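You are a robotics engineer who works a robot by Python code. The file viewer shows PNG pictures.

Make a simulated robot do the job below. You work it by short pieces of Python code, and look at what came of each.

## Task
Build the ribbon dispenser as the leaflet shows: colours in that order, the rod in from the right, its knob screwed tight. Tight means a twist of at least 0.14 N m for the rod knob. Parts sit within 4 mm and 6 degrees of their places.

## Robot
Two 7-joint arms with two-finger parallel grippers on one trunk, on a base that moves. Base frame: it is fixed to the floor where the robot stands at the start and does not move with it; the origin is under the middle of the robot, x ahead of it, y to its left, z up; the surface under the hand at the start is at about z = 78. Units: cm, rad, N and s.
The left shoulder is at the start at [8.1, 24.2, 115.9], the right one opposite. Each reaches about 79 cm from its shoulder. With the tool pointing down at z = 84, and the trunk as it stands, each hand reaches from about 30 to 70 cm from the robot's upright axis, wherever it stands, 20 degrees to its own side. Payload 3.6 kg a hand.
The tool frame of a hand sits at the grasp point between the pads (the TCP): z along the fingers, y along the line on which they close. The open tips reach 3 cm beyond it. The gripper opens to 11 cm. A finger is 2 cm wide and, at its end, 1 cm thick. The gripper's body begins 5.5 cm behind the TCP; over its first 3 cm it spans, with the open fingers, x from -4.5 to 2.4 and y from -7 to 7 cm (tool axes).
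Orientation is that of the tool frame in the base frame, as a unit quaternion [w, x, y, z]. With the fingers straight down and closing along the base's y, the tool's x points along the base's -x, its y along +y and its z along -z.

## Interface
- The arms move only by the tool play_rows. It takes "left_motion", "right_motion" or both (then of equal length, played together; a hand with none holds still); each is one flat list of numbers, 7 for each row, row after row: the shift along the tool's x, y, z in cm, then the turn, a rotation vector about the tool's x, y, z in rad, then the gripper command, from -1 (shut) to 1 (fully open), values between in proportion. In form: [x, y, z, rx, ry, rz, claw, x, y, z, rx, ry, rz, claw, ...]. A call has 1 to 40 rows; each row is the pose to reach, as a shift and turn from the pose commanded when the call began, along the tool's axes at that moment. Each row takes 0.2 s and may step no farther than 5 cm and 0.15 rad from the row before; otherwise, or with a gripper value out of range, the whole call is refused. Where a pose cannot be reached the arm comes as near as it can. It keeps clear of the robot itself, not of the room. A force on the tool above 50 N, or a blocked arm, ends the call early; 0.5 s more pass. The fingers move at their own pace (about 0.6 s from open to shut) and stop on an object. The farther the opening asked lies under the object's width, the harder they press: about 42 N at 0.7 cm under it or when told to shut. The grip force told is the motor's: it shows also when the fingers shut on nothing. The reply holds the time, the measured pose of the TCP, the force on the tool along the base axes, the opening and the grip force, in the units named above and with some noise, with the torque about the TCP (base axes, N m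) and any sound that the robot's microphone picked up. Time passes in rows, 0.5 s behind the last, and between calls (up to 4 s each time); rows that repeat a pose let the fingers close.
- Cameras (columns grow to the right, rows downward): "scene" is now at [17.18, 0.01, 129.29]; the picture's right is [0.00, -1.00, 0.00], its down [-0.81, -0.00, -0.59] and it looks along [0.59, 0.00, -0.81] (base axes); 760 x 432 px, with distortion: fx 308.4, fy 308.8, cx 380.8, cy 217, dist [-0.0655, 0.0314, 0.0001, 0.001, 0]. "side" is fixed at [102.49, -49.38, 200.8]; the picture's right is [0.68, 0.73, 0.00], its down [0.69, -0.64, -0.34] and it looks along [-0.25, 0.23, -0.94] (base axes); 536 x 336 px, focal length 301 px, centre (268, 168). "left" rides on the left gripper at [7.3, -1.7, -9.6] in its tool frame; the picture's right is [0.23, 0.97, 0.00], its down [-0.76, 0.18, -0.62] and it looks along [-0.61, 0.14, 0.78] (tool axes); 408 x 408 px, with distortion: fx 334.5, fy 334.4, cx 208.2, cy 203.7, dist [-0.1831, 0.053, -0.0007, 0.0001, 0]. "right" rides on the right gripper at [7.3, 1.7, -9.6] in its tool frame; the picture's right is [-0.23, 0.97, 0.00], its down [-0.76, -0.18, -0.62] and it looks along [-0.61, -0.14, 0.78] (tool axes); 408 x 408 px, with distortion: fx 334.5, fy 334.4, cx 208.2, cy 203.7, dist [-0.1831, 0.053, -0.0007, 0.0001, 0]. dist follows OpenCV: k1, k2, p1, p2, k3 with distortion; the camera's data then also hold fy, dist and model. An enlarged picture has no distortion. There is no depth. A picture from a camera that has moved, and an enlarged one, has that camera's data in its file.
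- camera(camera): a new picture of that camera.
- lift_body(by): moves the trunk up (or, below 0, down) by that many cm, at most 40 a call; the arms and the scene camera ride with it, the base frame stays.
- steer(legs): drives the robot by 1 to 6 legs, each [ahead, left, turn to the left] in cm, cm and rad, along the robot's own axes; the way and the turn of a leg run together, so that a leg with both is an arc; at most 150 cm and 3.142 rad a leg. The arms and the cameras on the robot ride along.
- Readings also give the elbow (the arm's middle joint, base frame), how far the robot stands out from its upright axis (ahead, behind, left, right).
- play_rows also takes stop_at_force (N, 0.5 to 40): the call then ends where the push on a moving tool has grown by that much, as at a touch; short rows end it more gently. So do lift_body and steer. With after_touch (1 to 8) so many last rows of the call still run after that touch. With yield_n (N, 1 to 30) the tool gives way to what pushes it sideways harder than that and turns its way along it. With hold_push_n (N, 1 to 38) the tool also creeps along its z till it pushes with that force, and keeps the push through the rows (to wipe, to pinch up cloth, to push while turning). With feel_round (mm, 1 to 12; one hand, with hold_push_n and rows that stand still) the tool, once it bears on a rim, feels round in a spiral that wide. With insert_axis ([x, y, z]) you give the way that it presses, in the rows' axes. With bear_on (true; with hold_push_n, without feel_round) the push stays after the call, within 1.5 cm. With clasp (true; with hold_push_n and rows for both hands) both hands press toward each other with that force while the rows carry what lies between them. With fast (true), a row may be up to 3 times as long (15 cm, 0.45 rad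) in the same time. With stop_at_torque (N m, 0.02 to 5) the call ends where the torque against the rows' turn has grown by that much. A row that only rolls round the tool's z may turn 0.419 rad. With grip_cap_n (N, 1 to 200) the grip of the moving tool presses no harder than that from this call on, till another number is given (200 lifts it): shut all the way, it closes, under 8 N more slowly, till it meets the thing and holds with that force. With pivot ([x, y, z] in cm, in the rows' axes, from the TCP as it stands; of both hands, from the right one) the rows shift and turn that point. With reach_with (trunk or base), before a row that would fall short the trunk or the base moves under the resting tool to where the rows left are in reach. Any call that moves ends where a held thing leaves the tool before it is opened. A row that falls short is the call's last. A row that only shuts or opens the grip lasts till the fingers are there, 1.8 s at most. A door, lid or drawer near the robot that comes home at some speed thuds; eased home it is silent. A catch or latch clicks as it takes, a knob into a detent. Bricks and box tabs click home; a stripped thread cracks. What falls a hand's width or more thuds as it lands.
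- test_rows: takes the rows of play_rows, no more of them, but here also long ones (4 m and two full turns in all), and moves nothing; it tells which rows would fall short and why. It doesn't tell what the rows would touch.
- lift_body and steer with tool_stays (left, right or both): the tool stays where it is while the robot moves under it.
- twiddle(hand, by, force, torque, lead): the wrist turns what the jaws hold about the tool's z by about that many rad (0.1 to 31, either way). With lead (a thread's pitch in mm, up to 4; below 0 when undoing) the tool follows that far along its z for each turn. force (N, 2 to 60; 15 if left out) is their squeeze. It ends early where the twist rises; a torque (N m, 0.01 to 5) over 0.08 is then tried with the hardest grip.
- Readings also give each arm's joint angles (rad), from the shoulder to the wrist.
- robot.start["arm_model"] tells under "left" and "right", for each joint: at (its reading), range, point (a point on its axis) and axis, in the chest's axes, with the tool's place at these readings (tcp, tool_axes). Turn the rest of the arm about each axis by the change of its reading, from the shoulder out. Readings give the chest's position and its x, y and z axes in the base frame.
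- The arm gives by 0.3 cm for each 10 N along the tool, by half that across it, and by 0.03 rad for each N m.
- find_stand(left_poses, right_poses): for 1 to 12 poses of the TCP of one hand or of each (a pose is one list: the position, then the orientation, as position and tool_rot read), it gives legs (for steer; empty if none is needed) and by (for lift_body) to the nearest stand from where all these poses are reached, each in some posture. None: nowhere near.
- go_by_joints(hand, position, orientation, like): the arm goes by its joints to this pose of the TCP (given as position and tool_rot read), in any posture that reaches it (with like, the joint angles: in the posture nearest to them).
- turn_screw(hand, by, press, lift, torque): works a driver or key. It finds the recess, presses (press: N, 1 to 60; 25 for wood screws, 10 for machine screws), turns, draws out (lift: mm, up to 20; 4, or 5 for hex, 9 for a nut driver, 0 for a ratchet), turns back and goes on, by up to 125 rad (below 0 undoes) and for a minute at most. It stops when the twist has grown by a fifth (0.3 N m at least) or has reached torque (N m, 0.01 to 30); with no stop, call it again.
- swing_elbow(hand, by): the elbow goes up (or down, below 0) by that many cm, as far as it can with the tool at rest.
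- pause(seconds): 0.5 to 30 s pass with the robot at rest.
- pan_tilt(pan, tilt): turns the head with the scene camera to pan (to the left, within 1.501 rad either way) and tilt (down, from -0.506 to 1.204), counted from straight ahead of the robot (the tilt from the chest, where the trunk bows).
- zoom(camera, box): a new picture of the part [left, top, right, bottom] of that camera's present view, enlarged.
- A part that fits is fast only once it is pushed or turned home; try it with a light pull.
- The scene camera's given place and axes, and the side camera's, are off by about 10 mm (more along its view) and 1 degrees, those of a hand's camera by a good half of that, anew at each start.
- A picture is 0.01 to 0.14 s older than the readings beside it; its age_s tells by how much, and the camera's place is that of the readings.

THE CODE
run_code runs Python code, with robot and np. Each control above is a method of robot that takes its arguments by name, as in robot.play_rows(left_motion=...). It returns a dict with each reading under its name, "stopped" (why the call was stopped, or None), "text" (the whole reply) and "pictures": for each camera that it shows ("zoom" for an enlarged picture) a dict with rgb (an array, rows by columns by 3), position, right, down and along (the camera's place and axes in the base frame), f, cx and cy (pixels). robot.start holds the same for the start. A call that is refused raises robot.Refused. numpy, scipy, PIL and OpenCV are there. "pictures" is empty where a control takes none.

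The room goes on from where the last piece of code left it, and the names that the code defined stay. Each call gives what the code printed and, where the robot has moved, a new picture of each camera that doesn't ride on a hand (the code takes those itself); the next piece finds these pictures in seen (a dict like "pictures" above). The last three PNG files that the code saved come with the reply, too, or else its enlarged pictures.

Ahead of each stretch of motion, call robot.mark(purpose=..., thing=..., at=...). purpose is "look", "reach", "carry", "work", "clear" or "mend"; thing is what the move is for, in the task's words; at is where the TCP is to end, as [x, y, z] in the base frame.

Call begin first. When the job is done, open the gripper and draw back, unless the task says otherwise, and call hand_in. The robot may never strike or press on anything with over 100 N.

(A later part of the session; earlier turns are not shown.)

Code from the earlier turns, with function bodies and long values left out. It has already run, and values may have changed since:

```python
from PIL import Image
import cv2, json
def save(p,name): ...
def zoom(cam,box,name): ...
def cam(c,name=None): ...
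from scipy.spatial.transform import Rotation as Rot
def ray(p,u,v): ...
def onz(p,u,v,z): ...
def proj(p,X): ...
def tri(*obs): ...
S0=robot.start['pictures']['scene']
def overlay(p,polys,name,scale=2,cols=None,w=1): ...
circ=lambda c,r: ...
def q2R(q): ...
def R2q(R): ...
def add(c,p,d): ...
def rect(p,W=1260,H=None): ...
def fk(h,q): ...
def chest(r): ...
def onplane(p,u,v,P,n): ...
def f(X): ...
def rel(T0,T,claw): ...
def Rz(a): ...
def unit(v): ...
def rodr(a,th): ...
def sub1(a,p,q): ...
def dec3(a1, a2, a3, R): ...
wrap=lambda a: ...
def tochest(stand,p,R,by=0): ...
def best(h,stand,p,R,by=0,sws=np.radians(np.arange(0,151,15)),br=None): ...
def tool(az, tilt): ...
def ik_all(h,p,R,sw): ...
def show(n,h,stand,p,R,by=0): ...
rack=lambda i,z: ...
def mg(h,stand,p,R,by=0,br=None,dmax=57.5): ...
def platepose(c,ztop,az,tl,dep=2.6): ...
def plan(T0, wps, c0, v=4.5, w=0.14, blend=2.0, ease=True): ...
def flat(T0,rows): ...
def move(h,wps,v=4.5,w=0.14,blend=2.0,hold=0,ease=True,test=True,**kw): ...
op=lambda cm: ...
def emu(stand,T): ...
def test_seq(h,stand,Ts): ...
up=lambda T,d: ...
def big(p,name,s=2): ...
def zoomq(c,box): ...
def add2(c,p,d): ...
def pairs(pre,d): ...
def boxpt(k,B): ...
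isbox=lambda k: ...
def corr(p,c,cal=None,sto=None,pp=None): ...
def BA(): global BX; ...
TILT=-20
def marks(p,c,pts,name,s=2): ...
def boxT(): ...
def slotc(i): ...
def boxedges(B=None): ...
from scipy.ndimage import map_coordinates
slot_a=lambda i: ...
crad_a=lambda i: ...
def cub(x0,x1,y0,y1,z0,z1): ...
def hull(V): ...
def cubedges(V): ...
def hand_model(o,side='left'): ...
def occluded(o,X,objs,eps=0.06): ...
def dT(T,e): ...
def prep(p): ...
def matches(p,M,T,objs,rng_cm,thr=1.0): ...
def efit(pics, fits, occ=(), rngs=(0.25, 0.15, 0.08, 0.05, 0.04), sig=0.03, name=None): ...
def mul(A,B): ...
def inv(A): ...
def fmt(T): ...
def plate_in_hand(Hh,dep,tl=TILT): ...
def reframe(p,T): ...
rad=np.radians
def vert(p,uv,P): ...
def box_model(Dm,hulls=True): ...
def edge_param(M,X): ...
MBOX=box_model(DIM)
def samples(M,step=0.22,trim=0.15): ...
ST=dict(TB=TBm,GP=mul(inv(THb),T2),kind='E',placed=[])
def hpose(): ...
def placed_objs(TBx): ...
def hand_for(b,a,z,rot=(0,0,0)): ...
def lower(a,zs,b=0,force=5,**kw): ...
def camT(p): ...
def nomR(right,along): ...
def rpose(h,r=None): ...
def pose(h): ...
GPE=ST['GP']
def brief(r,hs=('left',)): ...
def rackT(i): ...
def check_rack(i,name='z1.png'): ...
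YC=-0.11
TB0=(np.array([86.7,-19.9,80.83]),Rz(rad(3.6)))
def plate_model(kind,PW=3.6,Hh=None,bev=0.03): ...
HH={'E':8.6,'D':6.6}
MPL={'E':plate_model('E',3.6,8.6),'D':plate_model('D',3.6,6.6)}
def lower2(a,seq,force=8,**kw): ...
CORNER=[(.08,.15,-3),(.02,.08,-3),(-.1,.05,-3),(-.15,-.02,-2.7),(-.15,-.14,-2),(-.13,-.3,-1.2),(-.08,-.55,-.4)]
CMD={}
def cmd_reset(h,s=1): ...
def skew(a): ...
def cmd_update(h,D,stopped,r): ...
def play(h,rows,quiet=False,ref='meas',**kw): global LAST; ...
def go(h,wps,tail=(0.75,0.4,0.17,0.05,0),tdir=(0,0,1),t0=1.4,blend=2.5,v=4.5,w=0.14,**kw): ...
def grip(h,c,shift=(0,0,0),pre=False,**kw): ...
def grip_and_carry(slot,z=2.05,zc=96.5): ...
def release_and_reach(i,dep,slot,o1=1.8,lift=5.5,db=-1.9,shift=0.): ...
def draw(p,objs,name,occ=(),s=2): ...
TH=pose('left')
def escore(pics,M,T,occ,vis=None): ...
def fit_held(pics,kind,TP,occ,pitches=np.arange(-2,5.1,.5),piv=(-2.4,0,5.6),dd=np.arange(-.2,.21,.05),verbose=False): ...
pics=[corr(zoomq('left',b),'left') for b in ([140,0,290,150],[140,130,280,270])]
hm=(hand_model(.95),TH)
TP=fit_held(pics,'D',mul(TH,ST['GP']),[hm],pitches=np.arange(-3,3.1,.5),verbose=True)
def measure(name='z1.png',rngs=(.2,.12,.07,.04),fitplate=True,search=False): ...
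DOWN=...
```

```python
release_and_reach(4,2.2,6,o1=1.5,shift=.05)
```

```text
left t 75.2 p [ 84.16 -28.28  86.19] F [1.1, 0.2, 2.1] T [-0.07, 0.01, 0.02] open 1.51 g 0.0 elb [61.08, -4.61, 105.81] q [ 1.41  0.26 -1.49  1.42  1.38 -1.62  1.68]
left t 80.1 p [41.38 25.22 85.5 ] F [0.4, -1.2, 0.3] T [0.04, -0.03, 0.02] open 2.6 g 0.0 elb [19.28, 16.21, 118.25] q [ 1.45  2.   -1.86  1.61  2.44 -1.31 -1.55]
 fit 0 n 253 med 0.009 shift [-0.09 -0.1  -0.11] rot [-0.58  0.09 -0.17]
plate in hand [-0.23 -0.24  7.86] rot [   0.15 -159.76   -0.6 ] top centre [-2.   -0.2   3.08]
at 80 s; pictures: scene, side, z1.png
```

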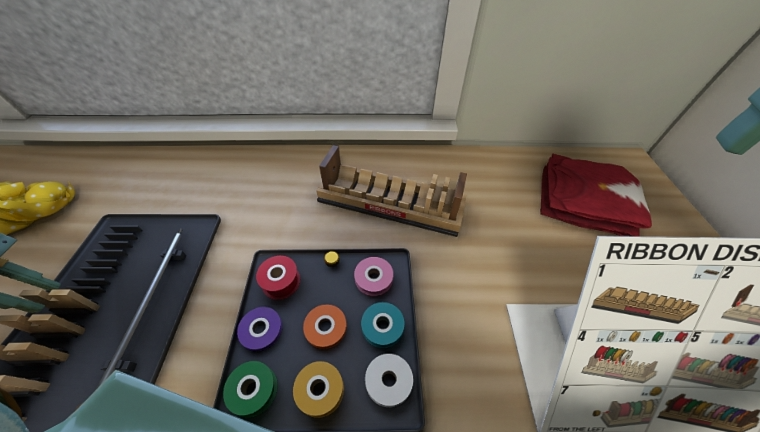

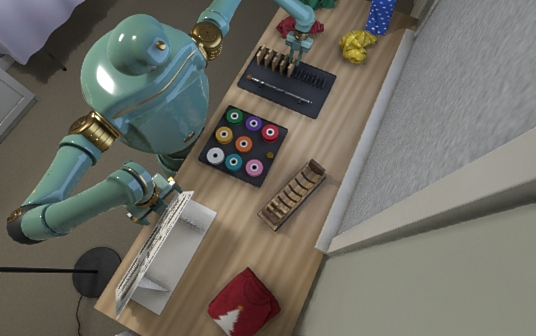

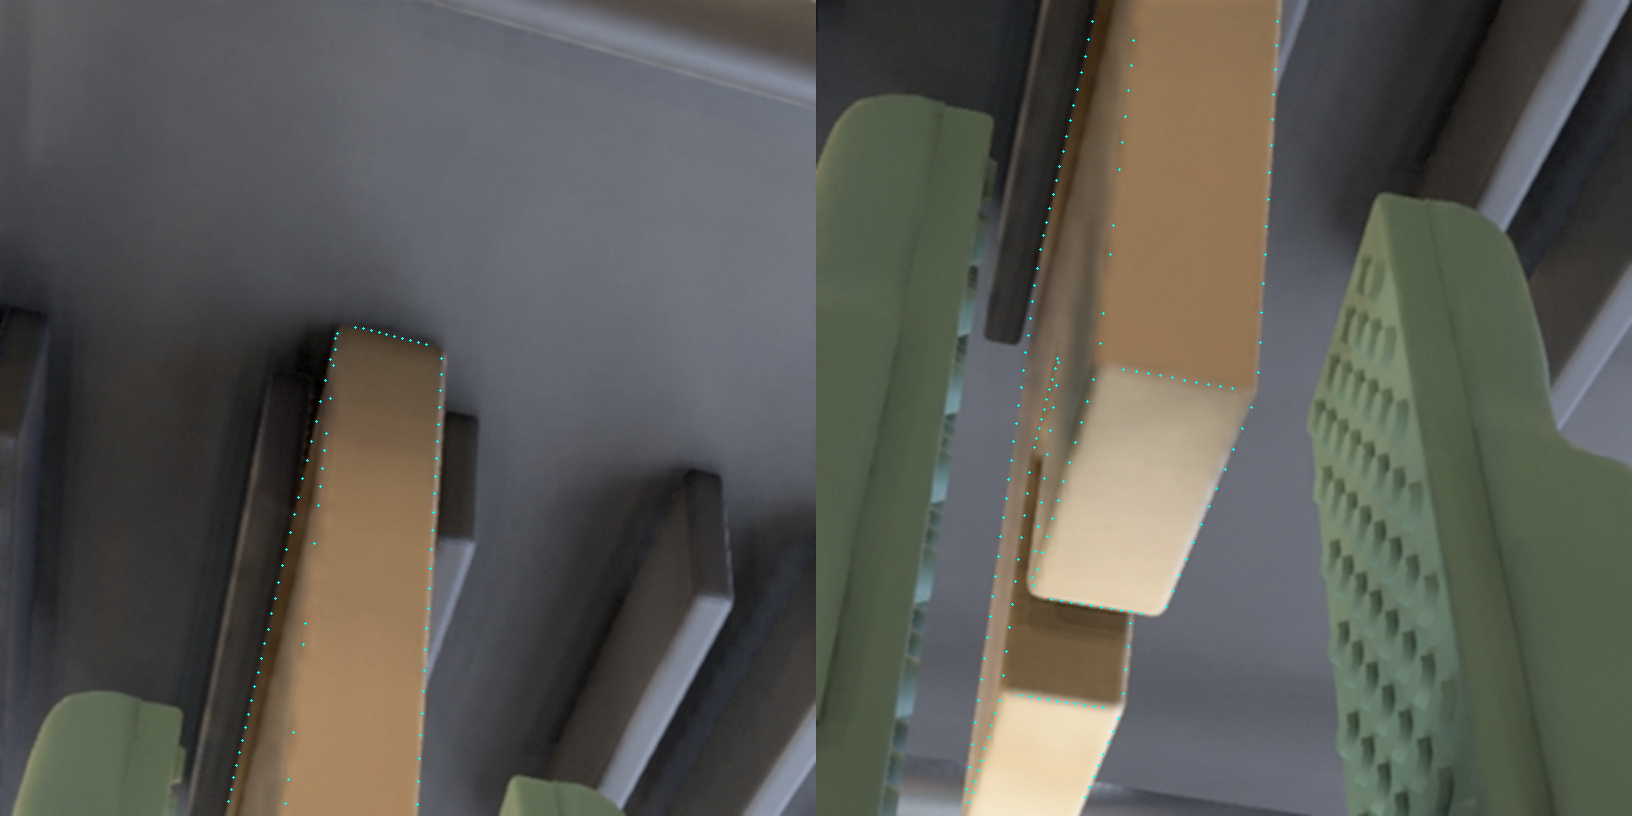

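```python
def grip_and_carry(slot,z=2.2,zc=96.):
    kind='D'; th='divider'
    dy=mul(ST['GP'],(np.array([-1.9,0,HH[kind]-1.]),np.eye(3)))[0][1]-YC
    robot.mark(purpose='reach',thing=th,at=list(pose('left')[0]))
    r=grip('left',-1,(0,dy,0),pre=abs(dy)>.15)
    g=ST['GP']; ang=np.arctan2(g[1][0,2],g[1][2,2]); Rn=GPE[1]@Rot.from_rotvec([0,wrap(ang-np.arctan2(GPE[1][0,2],GPE[1][2,2])),0]).as_matrix()
    ST['GP']=(np.array([g[0][0],YC,g[0][2]]),Rn)
    if r['left_opening']<0.7: raise RuntimeError('empty grip')
    T=pose('left'); pics=[corr(zoomq('left',b),'left') for b in ([140,0,290,150],[140,130,280,270])]
    TP,=efit(pics,[(MPL[kind],mul(T,ST['GP']),[.15,.05,.15,rad(.3),rad(.3),rad(.3)])],occ=[(hand_model(.95),T)],rngs=(.15,.1,.06,.04)); ST['GP']=mul(inv(T),TP)
    ST['TB']=TB0; H=hand_for(.08,slot_a(slot),z,(0,-3,0)); i=ST['i']; T=CMD['left']
    robot.mark(purpose='carry',thing=th,at=list(hand_for(0,slot_a(slot),-2.1)[0]))
    mid=np.array([64.,6.,zc]) if i<6 else np.array([56.,8.,zc])
    go('left',[(T[0]+[0,0,3],T[1],-1),(T[0]+[0,0,8],T[1],-1),(mid,tool(147,TILT),-1),(H[0]+[0,0,5.5],H[1],-1),(H[0],H[1],-1)])
    return measure('z1.png',rngs=(.35,.25,.15,.08,.05,.04),search=True)
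def align(slot,Tpb,tol=.04):
    e=Tpb[0]-[.08,slot_a(slot),0]; rv=np.degrees(Rot.from_matrix(Tpb[1]).as_rotvec())
    if abs(e[1])>tol or abs(e[0])>.15 or abs(rv[2])>.45:
        z=Tpb[0][2]; z1=max(1.8,min(1.9,z-.1)); lower2(slot_a(slot),[(.08,(z+z1)/2,-3),(.08,z1,-3)]); return measure('z2.png')
    return Tpb
Tpb=grip_and_carry(5); print(slot_a(5))
```

```text
left t 80.6 p [41.33 25.23 85.5 ] F [0.1, -0.3, 0.8] T [0.01, 0.0, 0.03] open 0.92 g 42.3 elb [18.97, 16.16, 118.26] q [ 1.45  2.   -1.86  1.61  2.44 -1.3  -1.56]
 fit 0 n 110 med 0.007 shift [-0.18 -0.06  0.18] rot [-0.33  0.03 -0.24]
left t 85.7 p [ 84.02 -25.26  89.97] F [0.7, 0.7, -1.3] T [-0.02, 0.01, -0.04] open 0.92 g 42.1 elb [60.21, -2.0, 106.73] q [ 1.43  0.35 -1.39  1.54  1.45 -1.76  1.68]
 search pitch 0.0 dx,dz 0.05 -0.05
 fit 0 n 121 med 0.006 shift [0.01 0.01 0.  ] rot [ 0.01 -0.03  0.01]
 fit 0 n 978 med 0.011 shift [-0.13 -0.1  -0.06] rot [-0.3   0.16 -0.03]
plate in box [ 0.14 -5.17  2.06] rot [ 0.18 -2.9  -0.2 ]  in hand [-0.17 -0.16  7.7 ] rot [  -0.04 -159.76   -0.62]  box [ 86.58 -20.01  80.77] rot [-0.3   0.15  3.57]
-5.200000000000003
at 86 s; pictures: scene, side, z1.png
```

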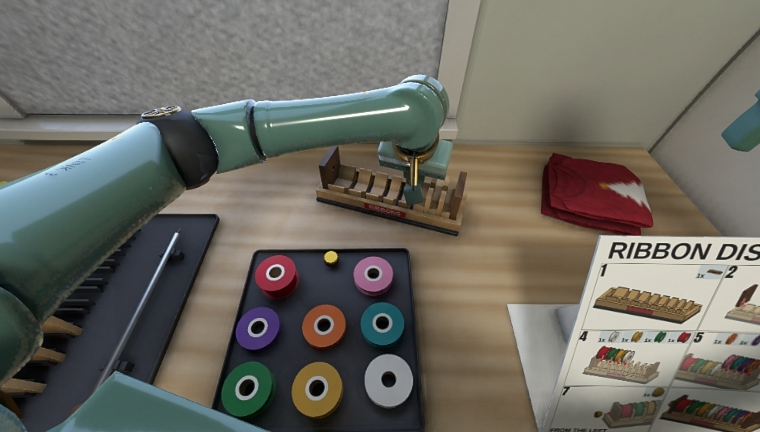

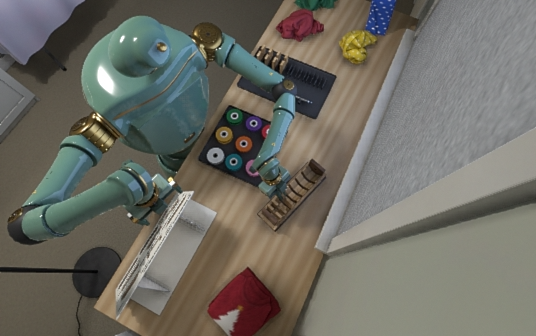

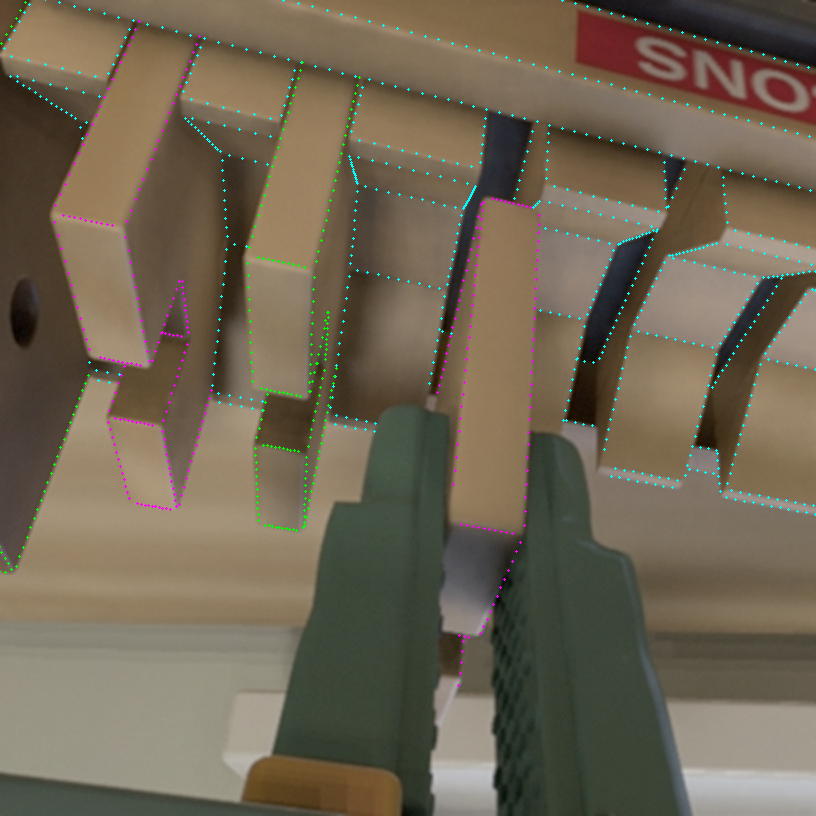

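```python
DOWN=[(.08,1.7,-3),(.08,1.55,-3),(.08,1.35,-3),(.08,1.05,-3),(.08,.65,-3),(.08,.33,-3)]+CORNER+[(-.04,-.9,0),(-.03,-1.3,0),(-.03,-1.7,0),(-.03,-1.95,0),(-.03,-2.1,0)]
def insert(slot,Tpb):
    pre=[(.08,1.87,-3)] if Tpb[0][2]>2.0 else []
    r=lower2(slot_a(slot),pre+DOWN); Tpb=measure('z3.png',fitplate=False); return Tpb[0][2]<-1.7
ok=insert(5,Tpb); print(ok)
```

```text
left t 89.8 p [ 84.16 -25.37  86.04] F [-1.7, 1.0, 2.3] T [0.02, 0.13, 0.0] open 0.92 g 42.0 elb [60.0, -2.56, 105.05] q [ 1.37  0.32 -1.4   1.45  1.41 -1.69  1.62]
plate by kinematics [ 0.04 -5.22 -1.79] rot [-0.1  -0.22  0.25]
 fit 0 n 472 med 0.009 shift [ 0.12  0.02 -0.35] rot [-0.13  2.25 -0.08]
plate in box [-0.01 -5.23 -1.45] rot [ 0.03 -2.47  0.33]  in hand [-0.17 -0.16  7.7 ] rot [  -0.04 -159.76   -0.62]  box [ 86.7  -19.98  80.42] rot [-0.5   2.4   3.48]
False
at 90 s; pictures: scene, side, z3.png
```

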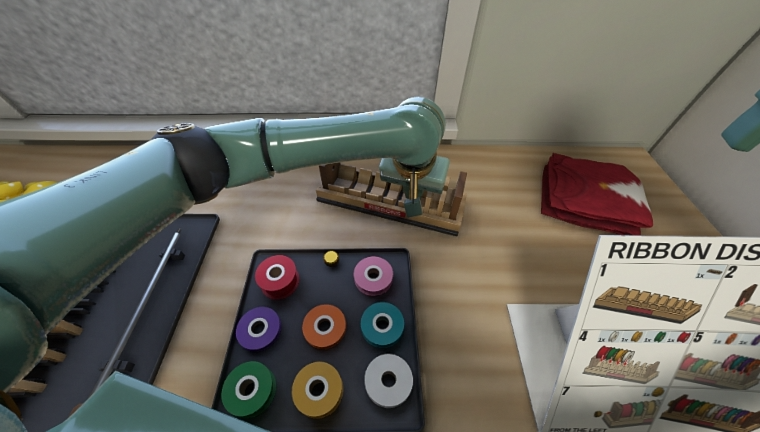

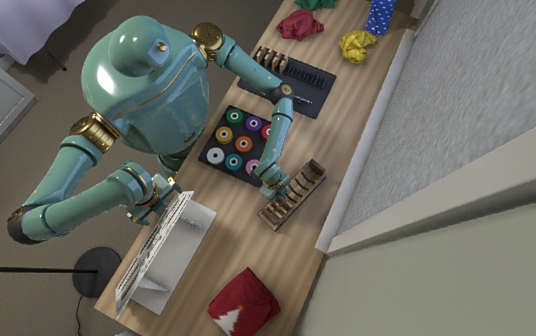

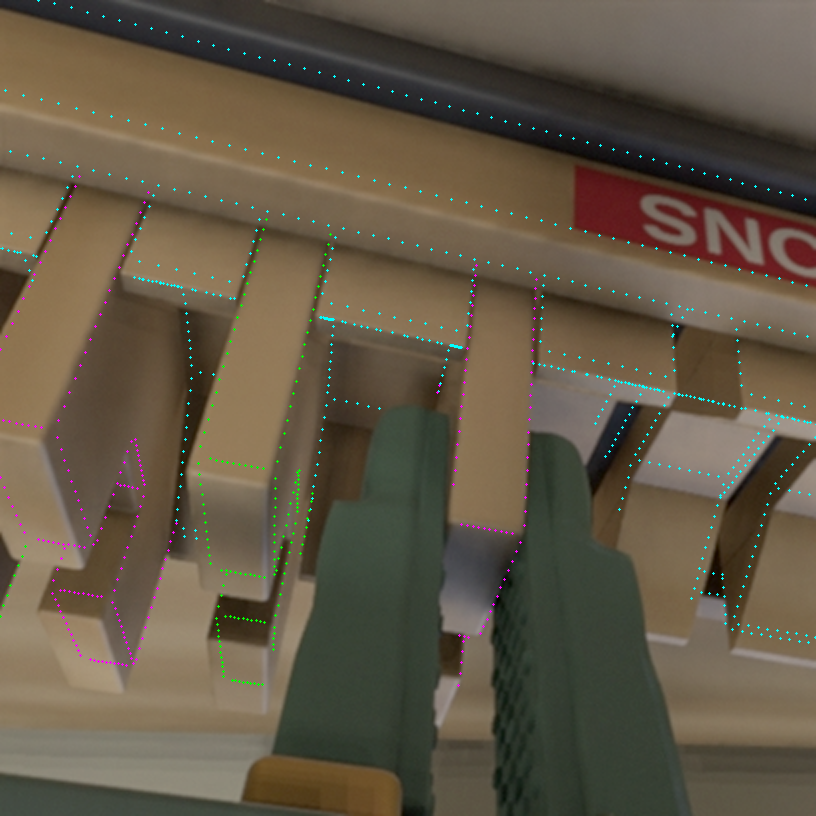

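```python
def coarse(pics,M,T,occ,r=.42,st=.06):
    _,vis=escore(pics,M,T,occ); p=pics[0]; best_=(-1,)
    X,_=samples(M); W=X@T[1].T+T[0]
    for k,pp in enumerate(pics):
        uv=proj(pp,W); h,w=pp['rgb'].shape[:2]; vis[k]=vis[k]&(uv[:,0]>0)&(uv[:,0]<w)&(uv[:,1]>0)&(uv[:,1]<h)
    for x in np.arange(-r,r+.01,st):
        for y in np.arange(-r,r+.01,st):
            s=escore(pics,M,(T[0]+x*p['right']+y*p['down'],T[1]),occ,vis)[0]
            if s>best_[0]: best_=(s,x,y)
    print(' coarse',np.round(best_,2)); return (T[0]+best_[1]*p['right']+best_[2]*p['down'],T[1])
def measure(name='z1.png',rngs=(.1,.07,.05,.04),fitplate=True,search=False):
    TH=pose('left'); zs=[zoomq('left',b) for b in ([140,0,290,150],[258,0,408,150],[20,0,170,150],[140,130,280,270],[258,120,408,270])]
    pics=[corr(p,'left') for p in zs]; kind=ST['kind']; hm=(hand_model(.95),TH)
    TP=mul(TH,ST['GP']); oc=[hm]+placed_objs(TB0)
    if search: TP=fit_held([pics[0],pics[3]],kind,TP,[hm],pitches=np.arange(-1,4.1,.5),dd=np.arange(-.1,.11,.05))
    elif fitplate: TP,=efit([pics[0],pics[3]],[(MPL[kind],TP,[.03,.05,.03,rad(.3),rad(.3),rad(.3)])],occ=[hm],rngs=(.06,.04))
    bp=pics[:3]+pics[4:]; Tc=coarse(bp,MBOX,TB0,oc+[(MPL[kind],TP)]); oc=[hm]+placed_objs(Tc)
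    TBm,=efit(bp,[(MBOX,Tc,[.2,.2,.2,rad(.25),rad(.25),rad(.25)])],occ=oc+[(MPL[kind],TP)],rngs=(.12,.1,.07,.05,.04))
    if name: draw(corr(zoomq('left',[40,0,320,280]),'left'),[(MBOX,TBm),(MPL[kind],TP)]+placed_objs(TBm),name,occ=[hm])
    ST['TB']=TBm; ST['GP']=mul(inv(TH),TP); Tpb=mul(inv(TBm),TP); print('plate in box',fmt(Tpb),' in hand',fmt(ST['GP']),' box',fmt(TBm)); return Tpb
TB0=(np.array([86.7,-19.95,80.82]),Rot.from_rotvec(rad([-.2,.08,3.55])).as_matrix())
measure(fitplate=False)
```

```text
coarse [5382.47   -0.06    0.06]
 fit 0 n 1070 med 0.008 shift [-0.02  0.02  0.05] rot [ 0.03 -0.06  0.01]
plate in box [-0.1  -5.24 -1.93] rot [-0.22 -0.08  0.26]  in hand [-0.17 -0.16  7.7 ] rot [  -0.04 -159.76   -0.62]  box [ 86.72 -19.98  80.93] rot [-0.17  0.02  3.56]
at 90 s; pictures: z1.png
```

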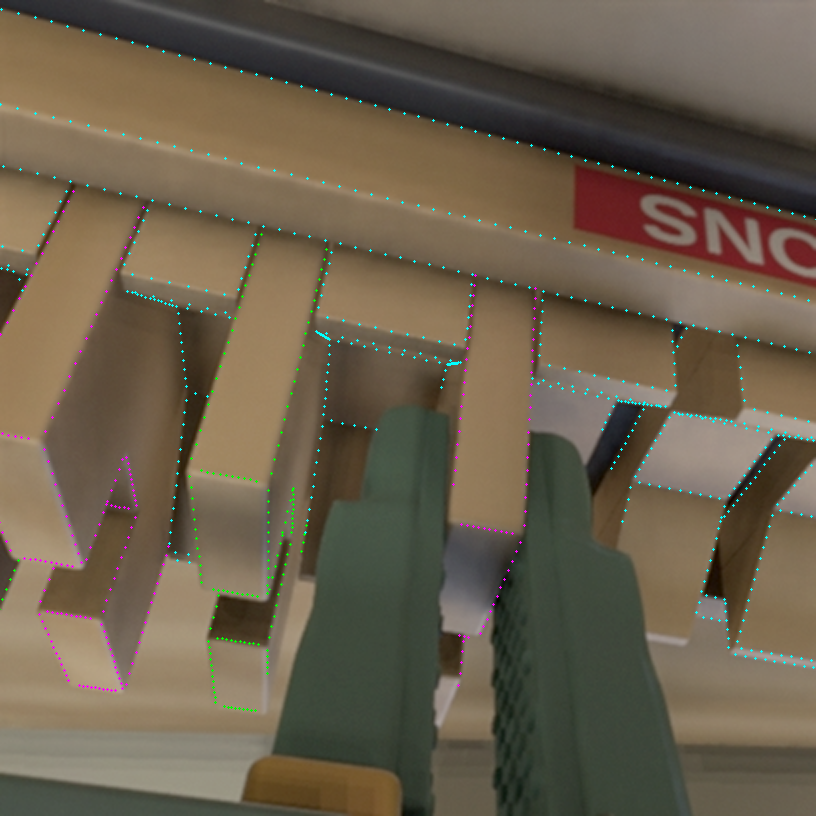

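```python
sdz=zoomq('side',[265,0,335,50]); big(sdz,'z1.png')
def redmask(p):
    a=p['rgb'].astype(float); return cv2.morphologyEx(((a[...,0]>1.9*a[...,1])&(a[...,0]>1.5*a[...,2])&(a[...,0]>25)).astype(np.uint8),cv2.MORPH_CLOSE,np.ones((5,5)))
S0['stand']=0; vs=[(corr(S0,'scene'),redmask(S0)),(corr(sdz,'side'),redmask(sdz))]
g=np.stack(np.meshgrid(np.arange(10,45,.5),np.arange(22,60,.5),np.arange(78,98,.5),indexing='ij'),-1); Xs=g.reshape(-1,3); ins=np.ones(len(Xs),bool)
for p,m in vs:
    uv=proj(p,Xs).round().astype(int); h,w=m.shape; ok=(uv[:,0]>=0)&(uv[:,0]<w)&(uv[:,1]>=0)&(uv[:,1]<h); v=np.ones(len(Xs),bool); v[ok]=m[uv[ok,1],uv[ok,0]]>0; ins&=v
Hm=np.where(ins,Xs[:,2],0).reshape(g.shape[:3]).max(2)
print(np.arange(22,60,.5)[::6]); print(np.c_[np.arange(10,45,.5)[::6],Hm[::6,::6]].astype(int))
for i in (5,6,7,8):
    G=mul(rackT(i),inv(mul(plate_in_hand(6.6,2.2),(np.array([1.9,0,0.]),np.eye(3))))); print(i,G[0],G[0]+G[1]@[8.9,-1.7,-8.3],G[0]+G[1]@[10.7,-1.7,-10.6])
```

```text
[22. 25. 28. 31. 34. 37. 40. 43. 46. 49. 52. 55. 58.]
[[10 97 97 97 97 97 97 97 97 97 97 97 97 97]
 [13 97 97 97 97 97 97 97 97 97 97 97 97 97]
 [16 97 97  0 97 97 97 97 97 97 97 97 97 97]
 [19 97  0  0  0 97 97 97 97 97 97 97 97 97]
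 [22  0  0  0 84 85 97 97 97 97 97 97 97 97]
 [25  0  0 89 90 90 90 97 97 97 97 97 97 97]
 [28  0  0 94 94 94 94 92 97 97 97 97 97 97]
 [31  0  0  0  0  0 91 91 89 97 97 97 97 97]
 [34  0  0  0  0  0  0  0 84 84 97 97 97 97]
 [37  0  0  0  0  0  0  0  0  0  0  0 97 97]
 [40  0  0  0  0  0  0  0  0  0  0  0 97 97]
 [43  0  0  0  0  0  0  0  0  0  0 97 97 97]]
5 [37.46 23.71 85.47] [31.79 33.52 90.22] [30.88 35.83 91.77]
6 [33.73 22.26 85.47] [28.06 32.07 90.22] [27.15 34.37 91.77]
7 [30.   20.8  85.47] [24.33 30.61 90.22] [23.43 32.92 91.77]
8 [26.27 19.35 85.47] [20.6  29.16 90.22] [19.7  31.47 91.77]
at 90 s; pictures: z1.png
```

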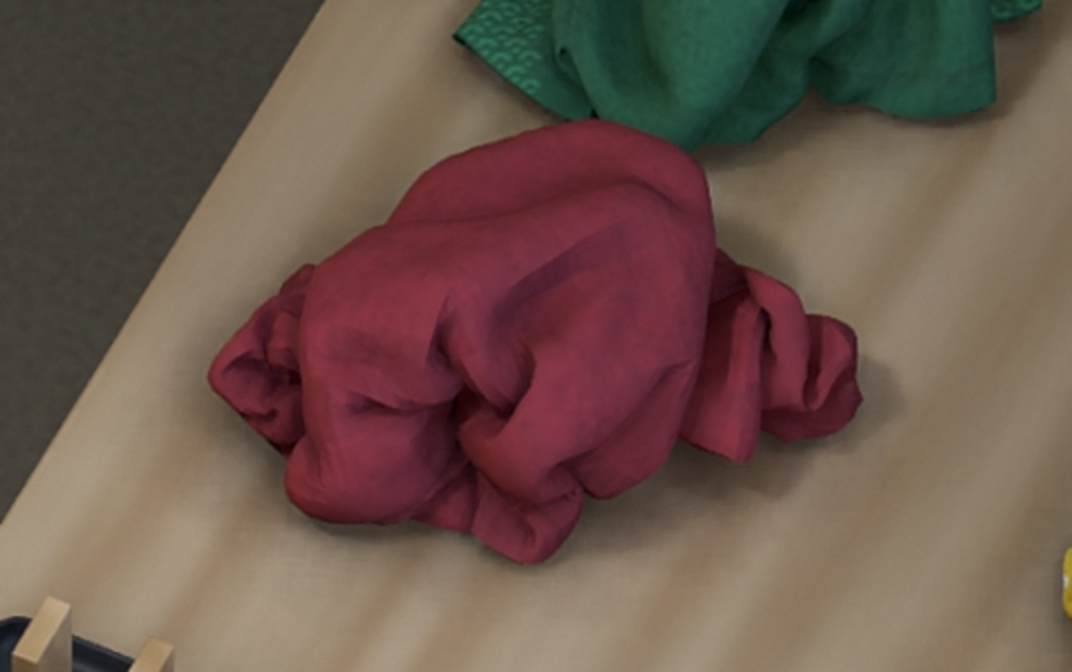

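```python
im=Image.fromarray((255*(S0['rgb'][280:432,0:170]/255.)**.65).astype(np.uint8)).resize((850,760),Image.BICUBIC); im.save('z1.png')
sc=corr(S0,'scene'); sd=corr(sdz,'side')
for uv in [(452,300),(340,400),(600,200),(520,420),(540,560),(860,400),(210,378)]:
    o,dd=ray(sd,uv[0]/2,uv[1]/2); print(uv,[((proj(sc,o+dd*(z-o[2])/dd[2])[0]-[0,280])*5).round().tolist() for z in (78,81,84,87,90)],(o+dd*(84-o[2])/dd[2]))
```

```text
(452, 300) [[317.0, 573.0], [355.0, 478.0], [393.0, 378.0], [432.0, 272.0], [472.0, 161.0]] [25.15 40.11 84.  ]
(340, 400) [[562.0, 541.0], [596.0, 449.0], [632.0, 351.0], [669.0, 248.0], [707.0, 139.0]] [25.74 33.89 84.  ]
(600, 200) [[27.0, 579.0], [70.0, 479.0], [114.0, 376.0], [157.0, 268.0], [201.0, 155.0]] [25.43 47.45 84.  ]
(520, 420) [[507.0, 350.0], [539.0, 263.0], [571.0, 172.0], [606.0, 74.0], [642.0, -30.0]] [30.76 38.07 84.  ]
(540, 560) [[708.0, 183.0], [737.0, 102.0], [768.0, 15.0], [800.0, -78.0], [835.0, -177.0]] [35.72 34.19 84.  ]
(860, 400) [[330.0, 105.0], [359.0, 25.0], [390.0, -60.0], [421.0, -150.0], [454.0, -246.0]] [38.37 47.82 84.  ]
(210, 378) [[592.0, 708.0], [629.0, 611.0], [667.0, 509.0], [707.0, 401.0], [749.0, 286.0]] [21.85 31.1  84.  ]
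at 90 s; pictures: z1.png
```

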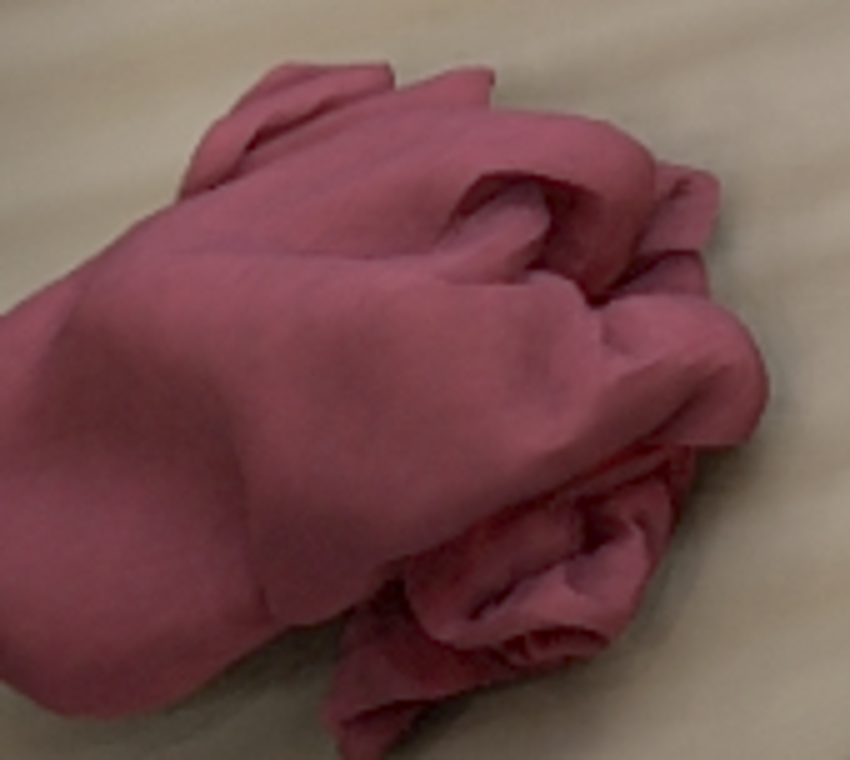

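```python
def cycle(i,prev,slot):
    release_and_reach(i,2.2,prev,o1=1.7,shift=.05)
    g=ST['GP']; c=mul(g,(np.array([-1.9,0,6.6-2.2]),np.eye(3)))[0]
    if abs(c[1]-YC)>.6 or abs(c[0])>.5 or abs(c[2]-3)>.5: raise RuntimeError('grasp off %s'%c)
    Tpb=grip_and_carry(slot); print('slot',slot_a(slot)); return Tpb
Tpb=cycle(5,5,4)
```

```text
left t 90.7 p [ 84.13 -25.17  85.88] F [0.3, -0.8, 0.2] T [0.01, 0.01, 0.02] open 1.74 g 0.0 elb [60.01, -2.59, 105.01] q [ 1.37  0.32 -1.4   1.45  1.41 -1.69  1.62]
left t 95.7 p [37.51 23.72 85.46] F [0.1, 0.9, 0.4] T [0.0, -0.02, 0.02] open 2.61 g 0.2 elb [16.56, 14.65, 119.47] q [ 1.4   2.12 -1.87  1.7   2.43 -1.25 -1.62]
 fit 0 n 249 med 0.007 shift [-0.11 -0.01  0.02] rot [-0.17  0.42 -0.06]
plate in hand [-0.2  -0.08  7.76] rot [   0.24 -159.71   -0.41] top centre [-1.97 -0.06  2.97]
left t 96.3 p [37.53 23.68 85.45] F [-0.3, 0.8, 1.6] T [-0.06, -0.03, 0.01] open 0.92 g 41.7 elb [16.56, 14.65, 119.47] q [ 1.4   2.11 -1.87  1.7   2.43 -1.25 -1.62]
 fit 0 n 109 med 0.007 shift [-0.01 -0.02 -0.03] rot [-0.25 -0.   -0.05]
left t 101.2 p [ 83.74 -22.09  90.08] F [-0.3, 0.7, -0.3] T [0.01, 0.01, 0.04] open 0.93 g 41.7 elb [58.82, 0.3, 104.74] q [ 1.34  0.42 -1.27  1.6   1.42 -1.82  1.63]
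 search pitch 3.0 dx,dz 0.0 -0.1
 fit 0 n 125 med 0.007 shift [-0.03 -0.01 -0.01] rot [ 0.1   0.07 -0.2 ]
 coarse [5831.83    0.06    0.12]
 fit 0 n 1235 med 0.011 shift [ 0.03 -0.   -0.08] rot [ 0.05 -0.08 -0.04]
plate in box [-0.24 -2.09  1.92] rot [ 0.09  0.02 -0.22]  in hand [ 0.2  -0.15  7.88] rot [   0.05 -156.65   -0.4 ]  box [ 86.77 -19.87  80.84] rot [-0.15  0.    3.51]
slot -2.0
at 101 s; pictures: scene, side, z1.png
```

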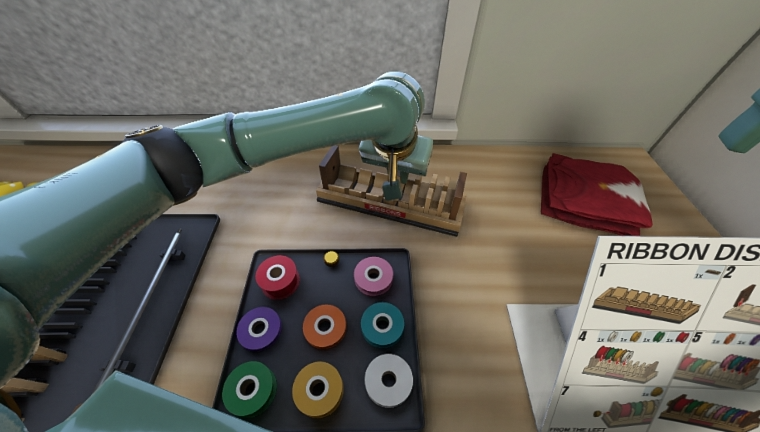

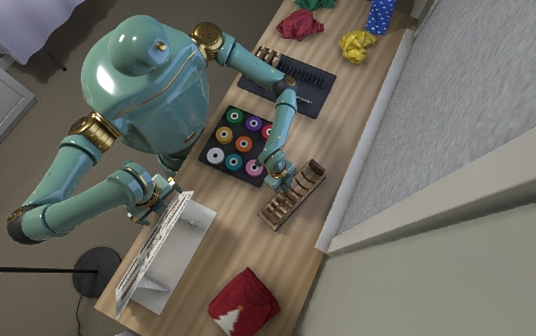

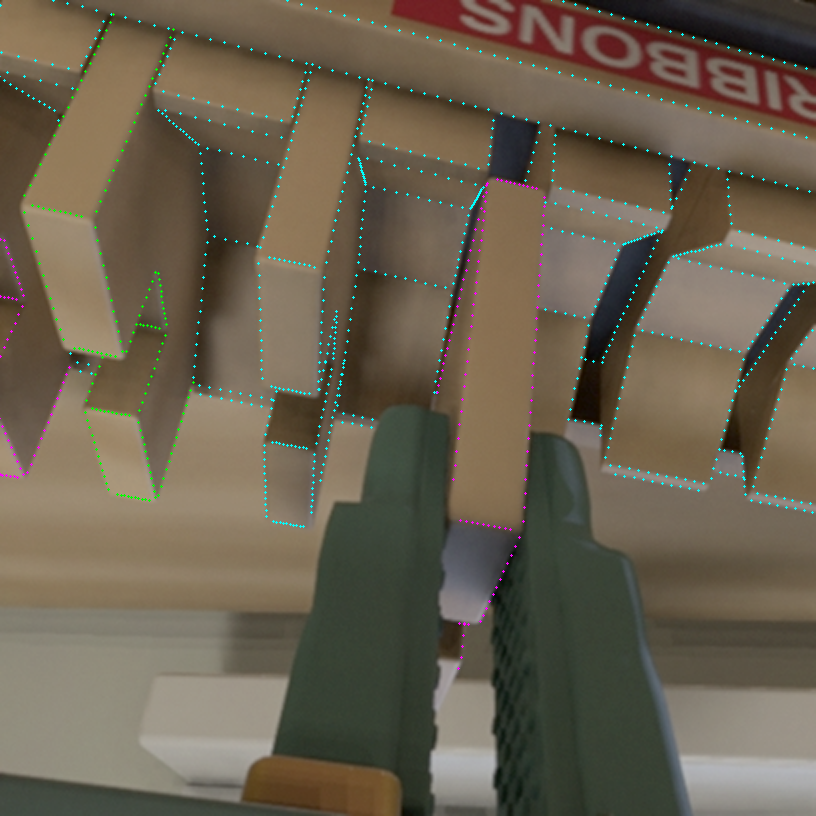

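```python
def finish(slot,Tpb):
    Tpb=align(slot,Tpb)
    if abs(Tpb[0][1]-slot_a(slot))>.1 or abs(Tpb[0][0]-.08)>.2: print('not aligned'); return False
    return insert(slot,Tpb)
ok=finish(4,Tpb); print(ok)
```

```text
left t 101.8 p [ 83.59 -21.99  89.91] F [0.2, 0.0, -0.2] T [-0.03, -0.02, 0.03] open 0.93 g 41.9 elb [58.13, 0.56, 104.25] q [ 1.32  0.44 -1.28  1.64  1.35 -1.79  1.65]
plate by kinematics [ 0.07 -1.99  1.97] rot [ 0.07 -2.8  -0.06]
 fit 0 n 122 med 0.006 shift [ 0.01 -0.    0.  ] rot [ 0.02 -0.4  -0.05]
 coarse [5628.05    0.      0.24]
 fit 0 n 1176 med 0.010 shift [ 0.04 -0.01 -0.01] rot [-0.04 -0.06  0.09]
plate in box [ 0.01 -1.95  1.78] rot [ 0.18 -3.23 -0.24]  in hand [ 0.19 -0.15  7.88] rot [   0.13 -157.05   -0.39]  box [ 86.84 -19.91  81.03] rot [-0.24  0.02  3.64]
left t 105.7 p [ 83.86 -21.99  86.37] F [-4.6, -1.1, 3.2] T [-0.05, 0.06, 0.0] open 0.93 g 41.7 elb [58.24, -0.44, 102.72] q [ 1.27  0.41 -1.28  1.54  1.33 -1.72  1.57]
plate by kinematics [-0.23 -2.1  -2.12] rot [-0.2   0.21  0.01]
 coarse [5376.18   -0.06    0.  ]
 fit 0 n 1071 med 0.008 shift [ 0.02  0.02 -0.04] rot [ 0.01 -0.07  0.05]
plate in box [-0.12 -2.03 -1.87] rot [-0.25  0.22  0.05]  in hand [ 0.19 -0.15  7.88] rot [   0.13 -157.05   -0.39]  box [ 86.73 -19.98  80.78] rot [-0.19  0.01  3.6 ]
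True
at 106 s; pictures: scene, side, z2.png, z3.png
```

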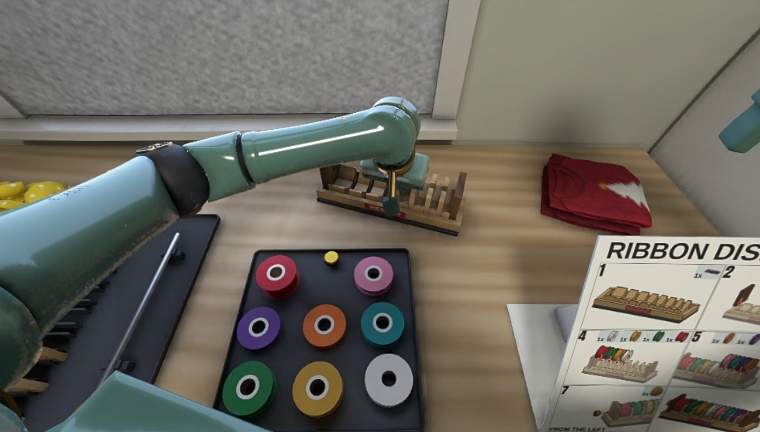

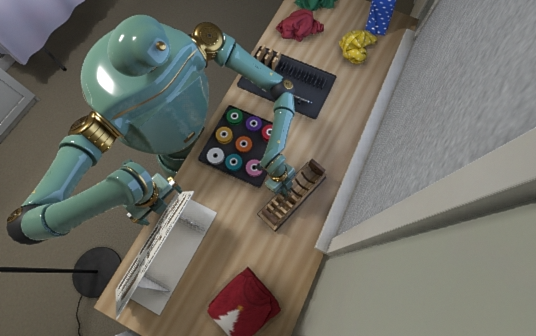

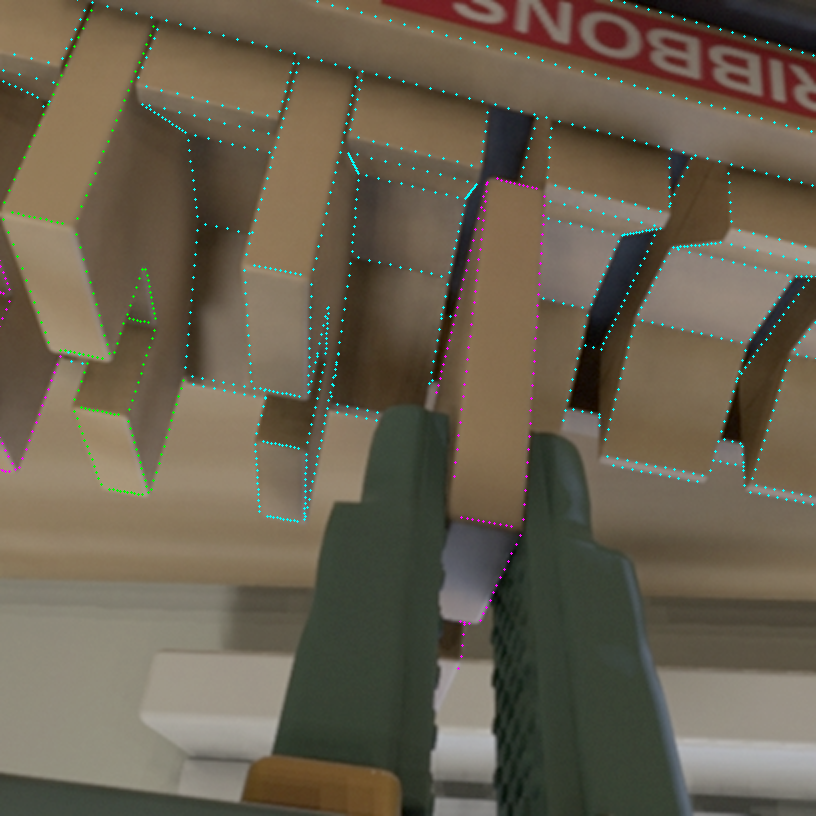

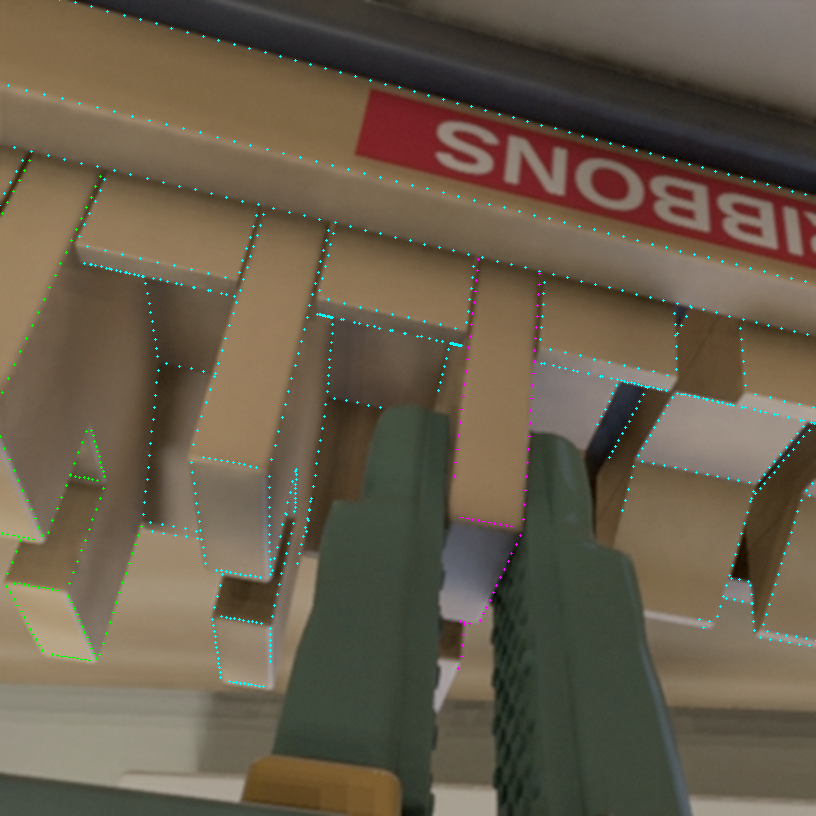

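```python
CORNER=[(.03,.15,-3),(-.03,.08,-3),(-.15,.05,-3),(-.2,-.02,-2.7),(-.2,-.14,-2),(-.18,-.3,-1.2),(-.14,-.55,-.4)]
DOWN=[(.08,1.7,-3),(.08,1.55,-3),(.07,1.35,-3),(.06,1.05,-3),(.05,.65,-3),(.04,.33,-3)]+CORNER+[(-.12,-.9,0),(-.11,-1.3,0),(-.11,-1.7,0),(-.11,-1.92,0),(-.11,-2.03,0)]
Tpb=cycle(6,4,3)
```

```text
left t 107.2 p [ 83.99 -21.92  86.06] F [0.2, -0.6, -0.1] T [0.01, 0.02, 0.01] open 1.75 g 0.1 elb [57.88, -0.3, 102.98] q [ 1.27  0.41 -1.28  1.53  1.32 -1.72  1.57]
left t 111.9 p [33.81 22.36 85.36] F [0.1, 0.8, -0.4] T [-0.01, 0.0, -0.01] open 2.61 g 0.1 elb [13.98, 12.91, 119.88] q [ 1.44  2.22 -1.93  1.76  2.4  -1.25 -1.66]
 fit 0 n 247 med 0.011 shift [-0.03 -0.07 -0.07] rot [-0.35  0.61 -0.04]
plate in hand [-0.28 -0.15  7.72] rot [  -0.06 -159.35   -0.4 ] top centre [-2.08 -0.12  2.95]
left t 112.5 p [33.79 22.31 85.42] F [0.3, -0.3, -0.5] T [0.04, -0.03, 0.01] open 0.92 g 42.2 elb [13.63, 12.42, 119.96] q [ 1.44  2.22 -1.93  1.77  2.4  -1.26 -1.66]
 fit 0 n 116 med 0.008 shift [-0.    0.02 -0.02] rot [ 0.04 -0.15  0.26]
  !! off command [ 0.18 -0.16  1.56] [-0.1  -1.99  0.15]
left t 117.5 p [ 83.58 -18.96  91.59] F [5.0, 1.2, 28.6] T [0.0, -0.29, 0.02] open 0.87 g 42.2 elb [56.55, 1.98, 102.9] q [ 1.22  0.47 -1.08  1.66  1.37 -1.91  1.56]
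 search pitch 4.0 dx,dz 0.1 -0.05
 fit 0 n 73 med 0.015 shift [-0.    0.01  0.  ] rot [0.16 0.01 0.02]
 coarse [5324.96    0.      0.06]
 fit 0 n 1105 med 0.011 shift [ 0.05  0.   -0.06] rot [ 0.01 -0.12  0.04]
plate in box [0.14 1.   3.66] rot [-0.08 -0.85  0.12]  in hand [ 0.08 -0.08  7.83] rot [  -0.6  -155.5     0.22]  box [ 86.77 -19.93  80.81] rot [-0.18 -0.04  3.59]
slot 1.2000000000000002
at 118 s; pictures: scene, side, z1.png
```

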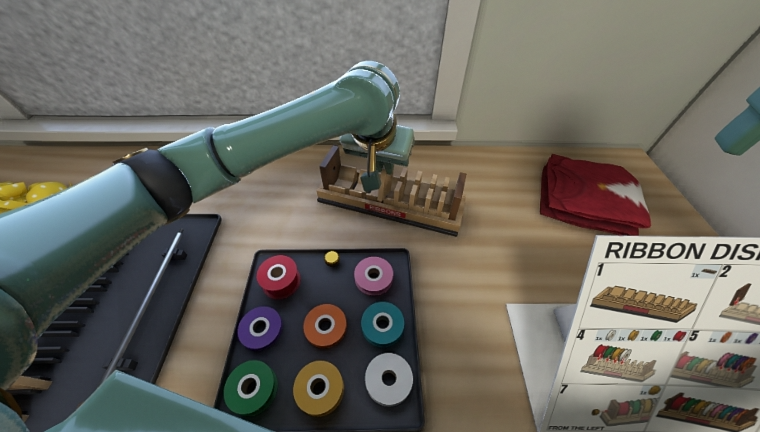

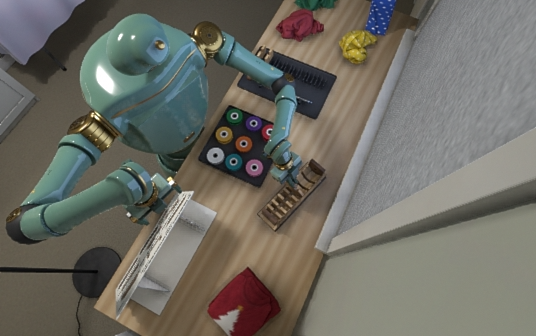

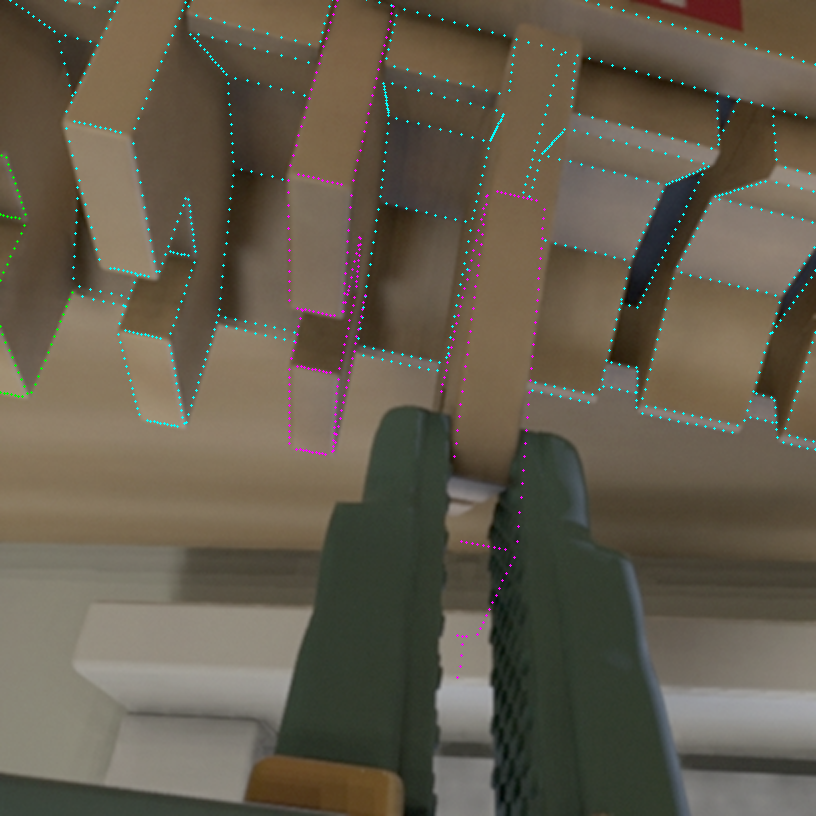

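```python
T=CMD['left']; robot.mark(purpose='mend',thing='divider',at=list(T[0]+[0,0,3]))
play('left',[(T[0]+[0,0,z],T[1],-1) for z in (.8,1.8,2.6,3.0)],ref='cmd')
big(zoomq('left',[90,0,330,240]),'z1.png'); big(zoomq('side',[260,150,330,215]),'z2.png'); big(zoomq('side',[225,30,345,125]),'z3.png')
```

```text
left t 118.8 p [ 83.4  -18.76  92.93] F [0.4, -0.1, 0.8] T [0.0, -0.03, 0.0] open 0.87 g 42.5 elb [57.05, 1.91, 103.72] q [ 1.25  0.48 -1.08  1.67  1.45 -1.96  1.59]
at 119 s; pictures: scene, side, z1.png, z2.png, z3.png
```

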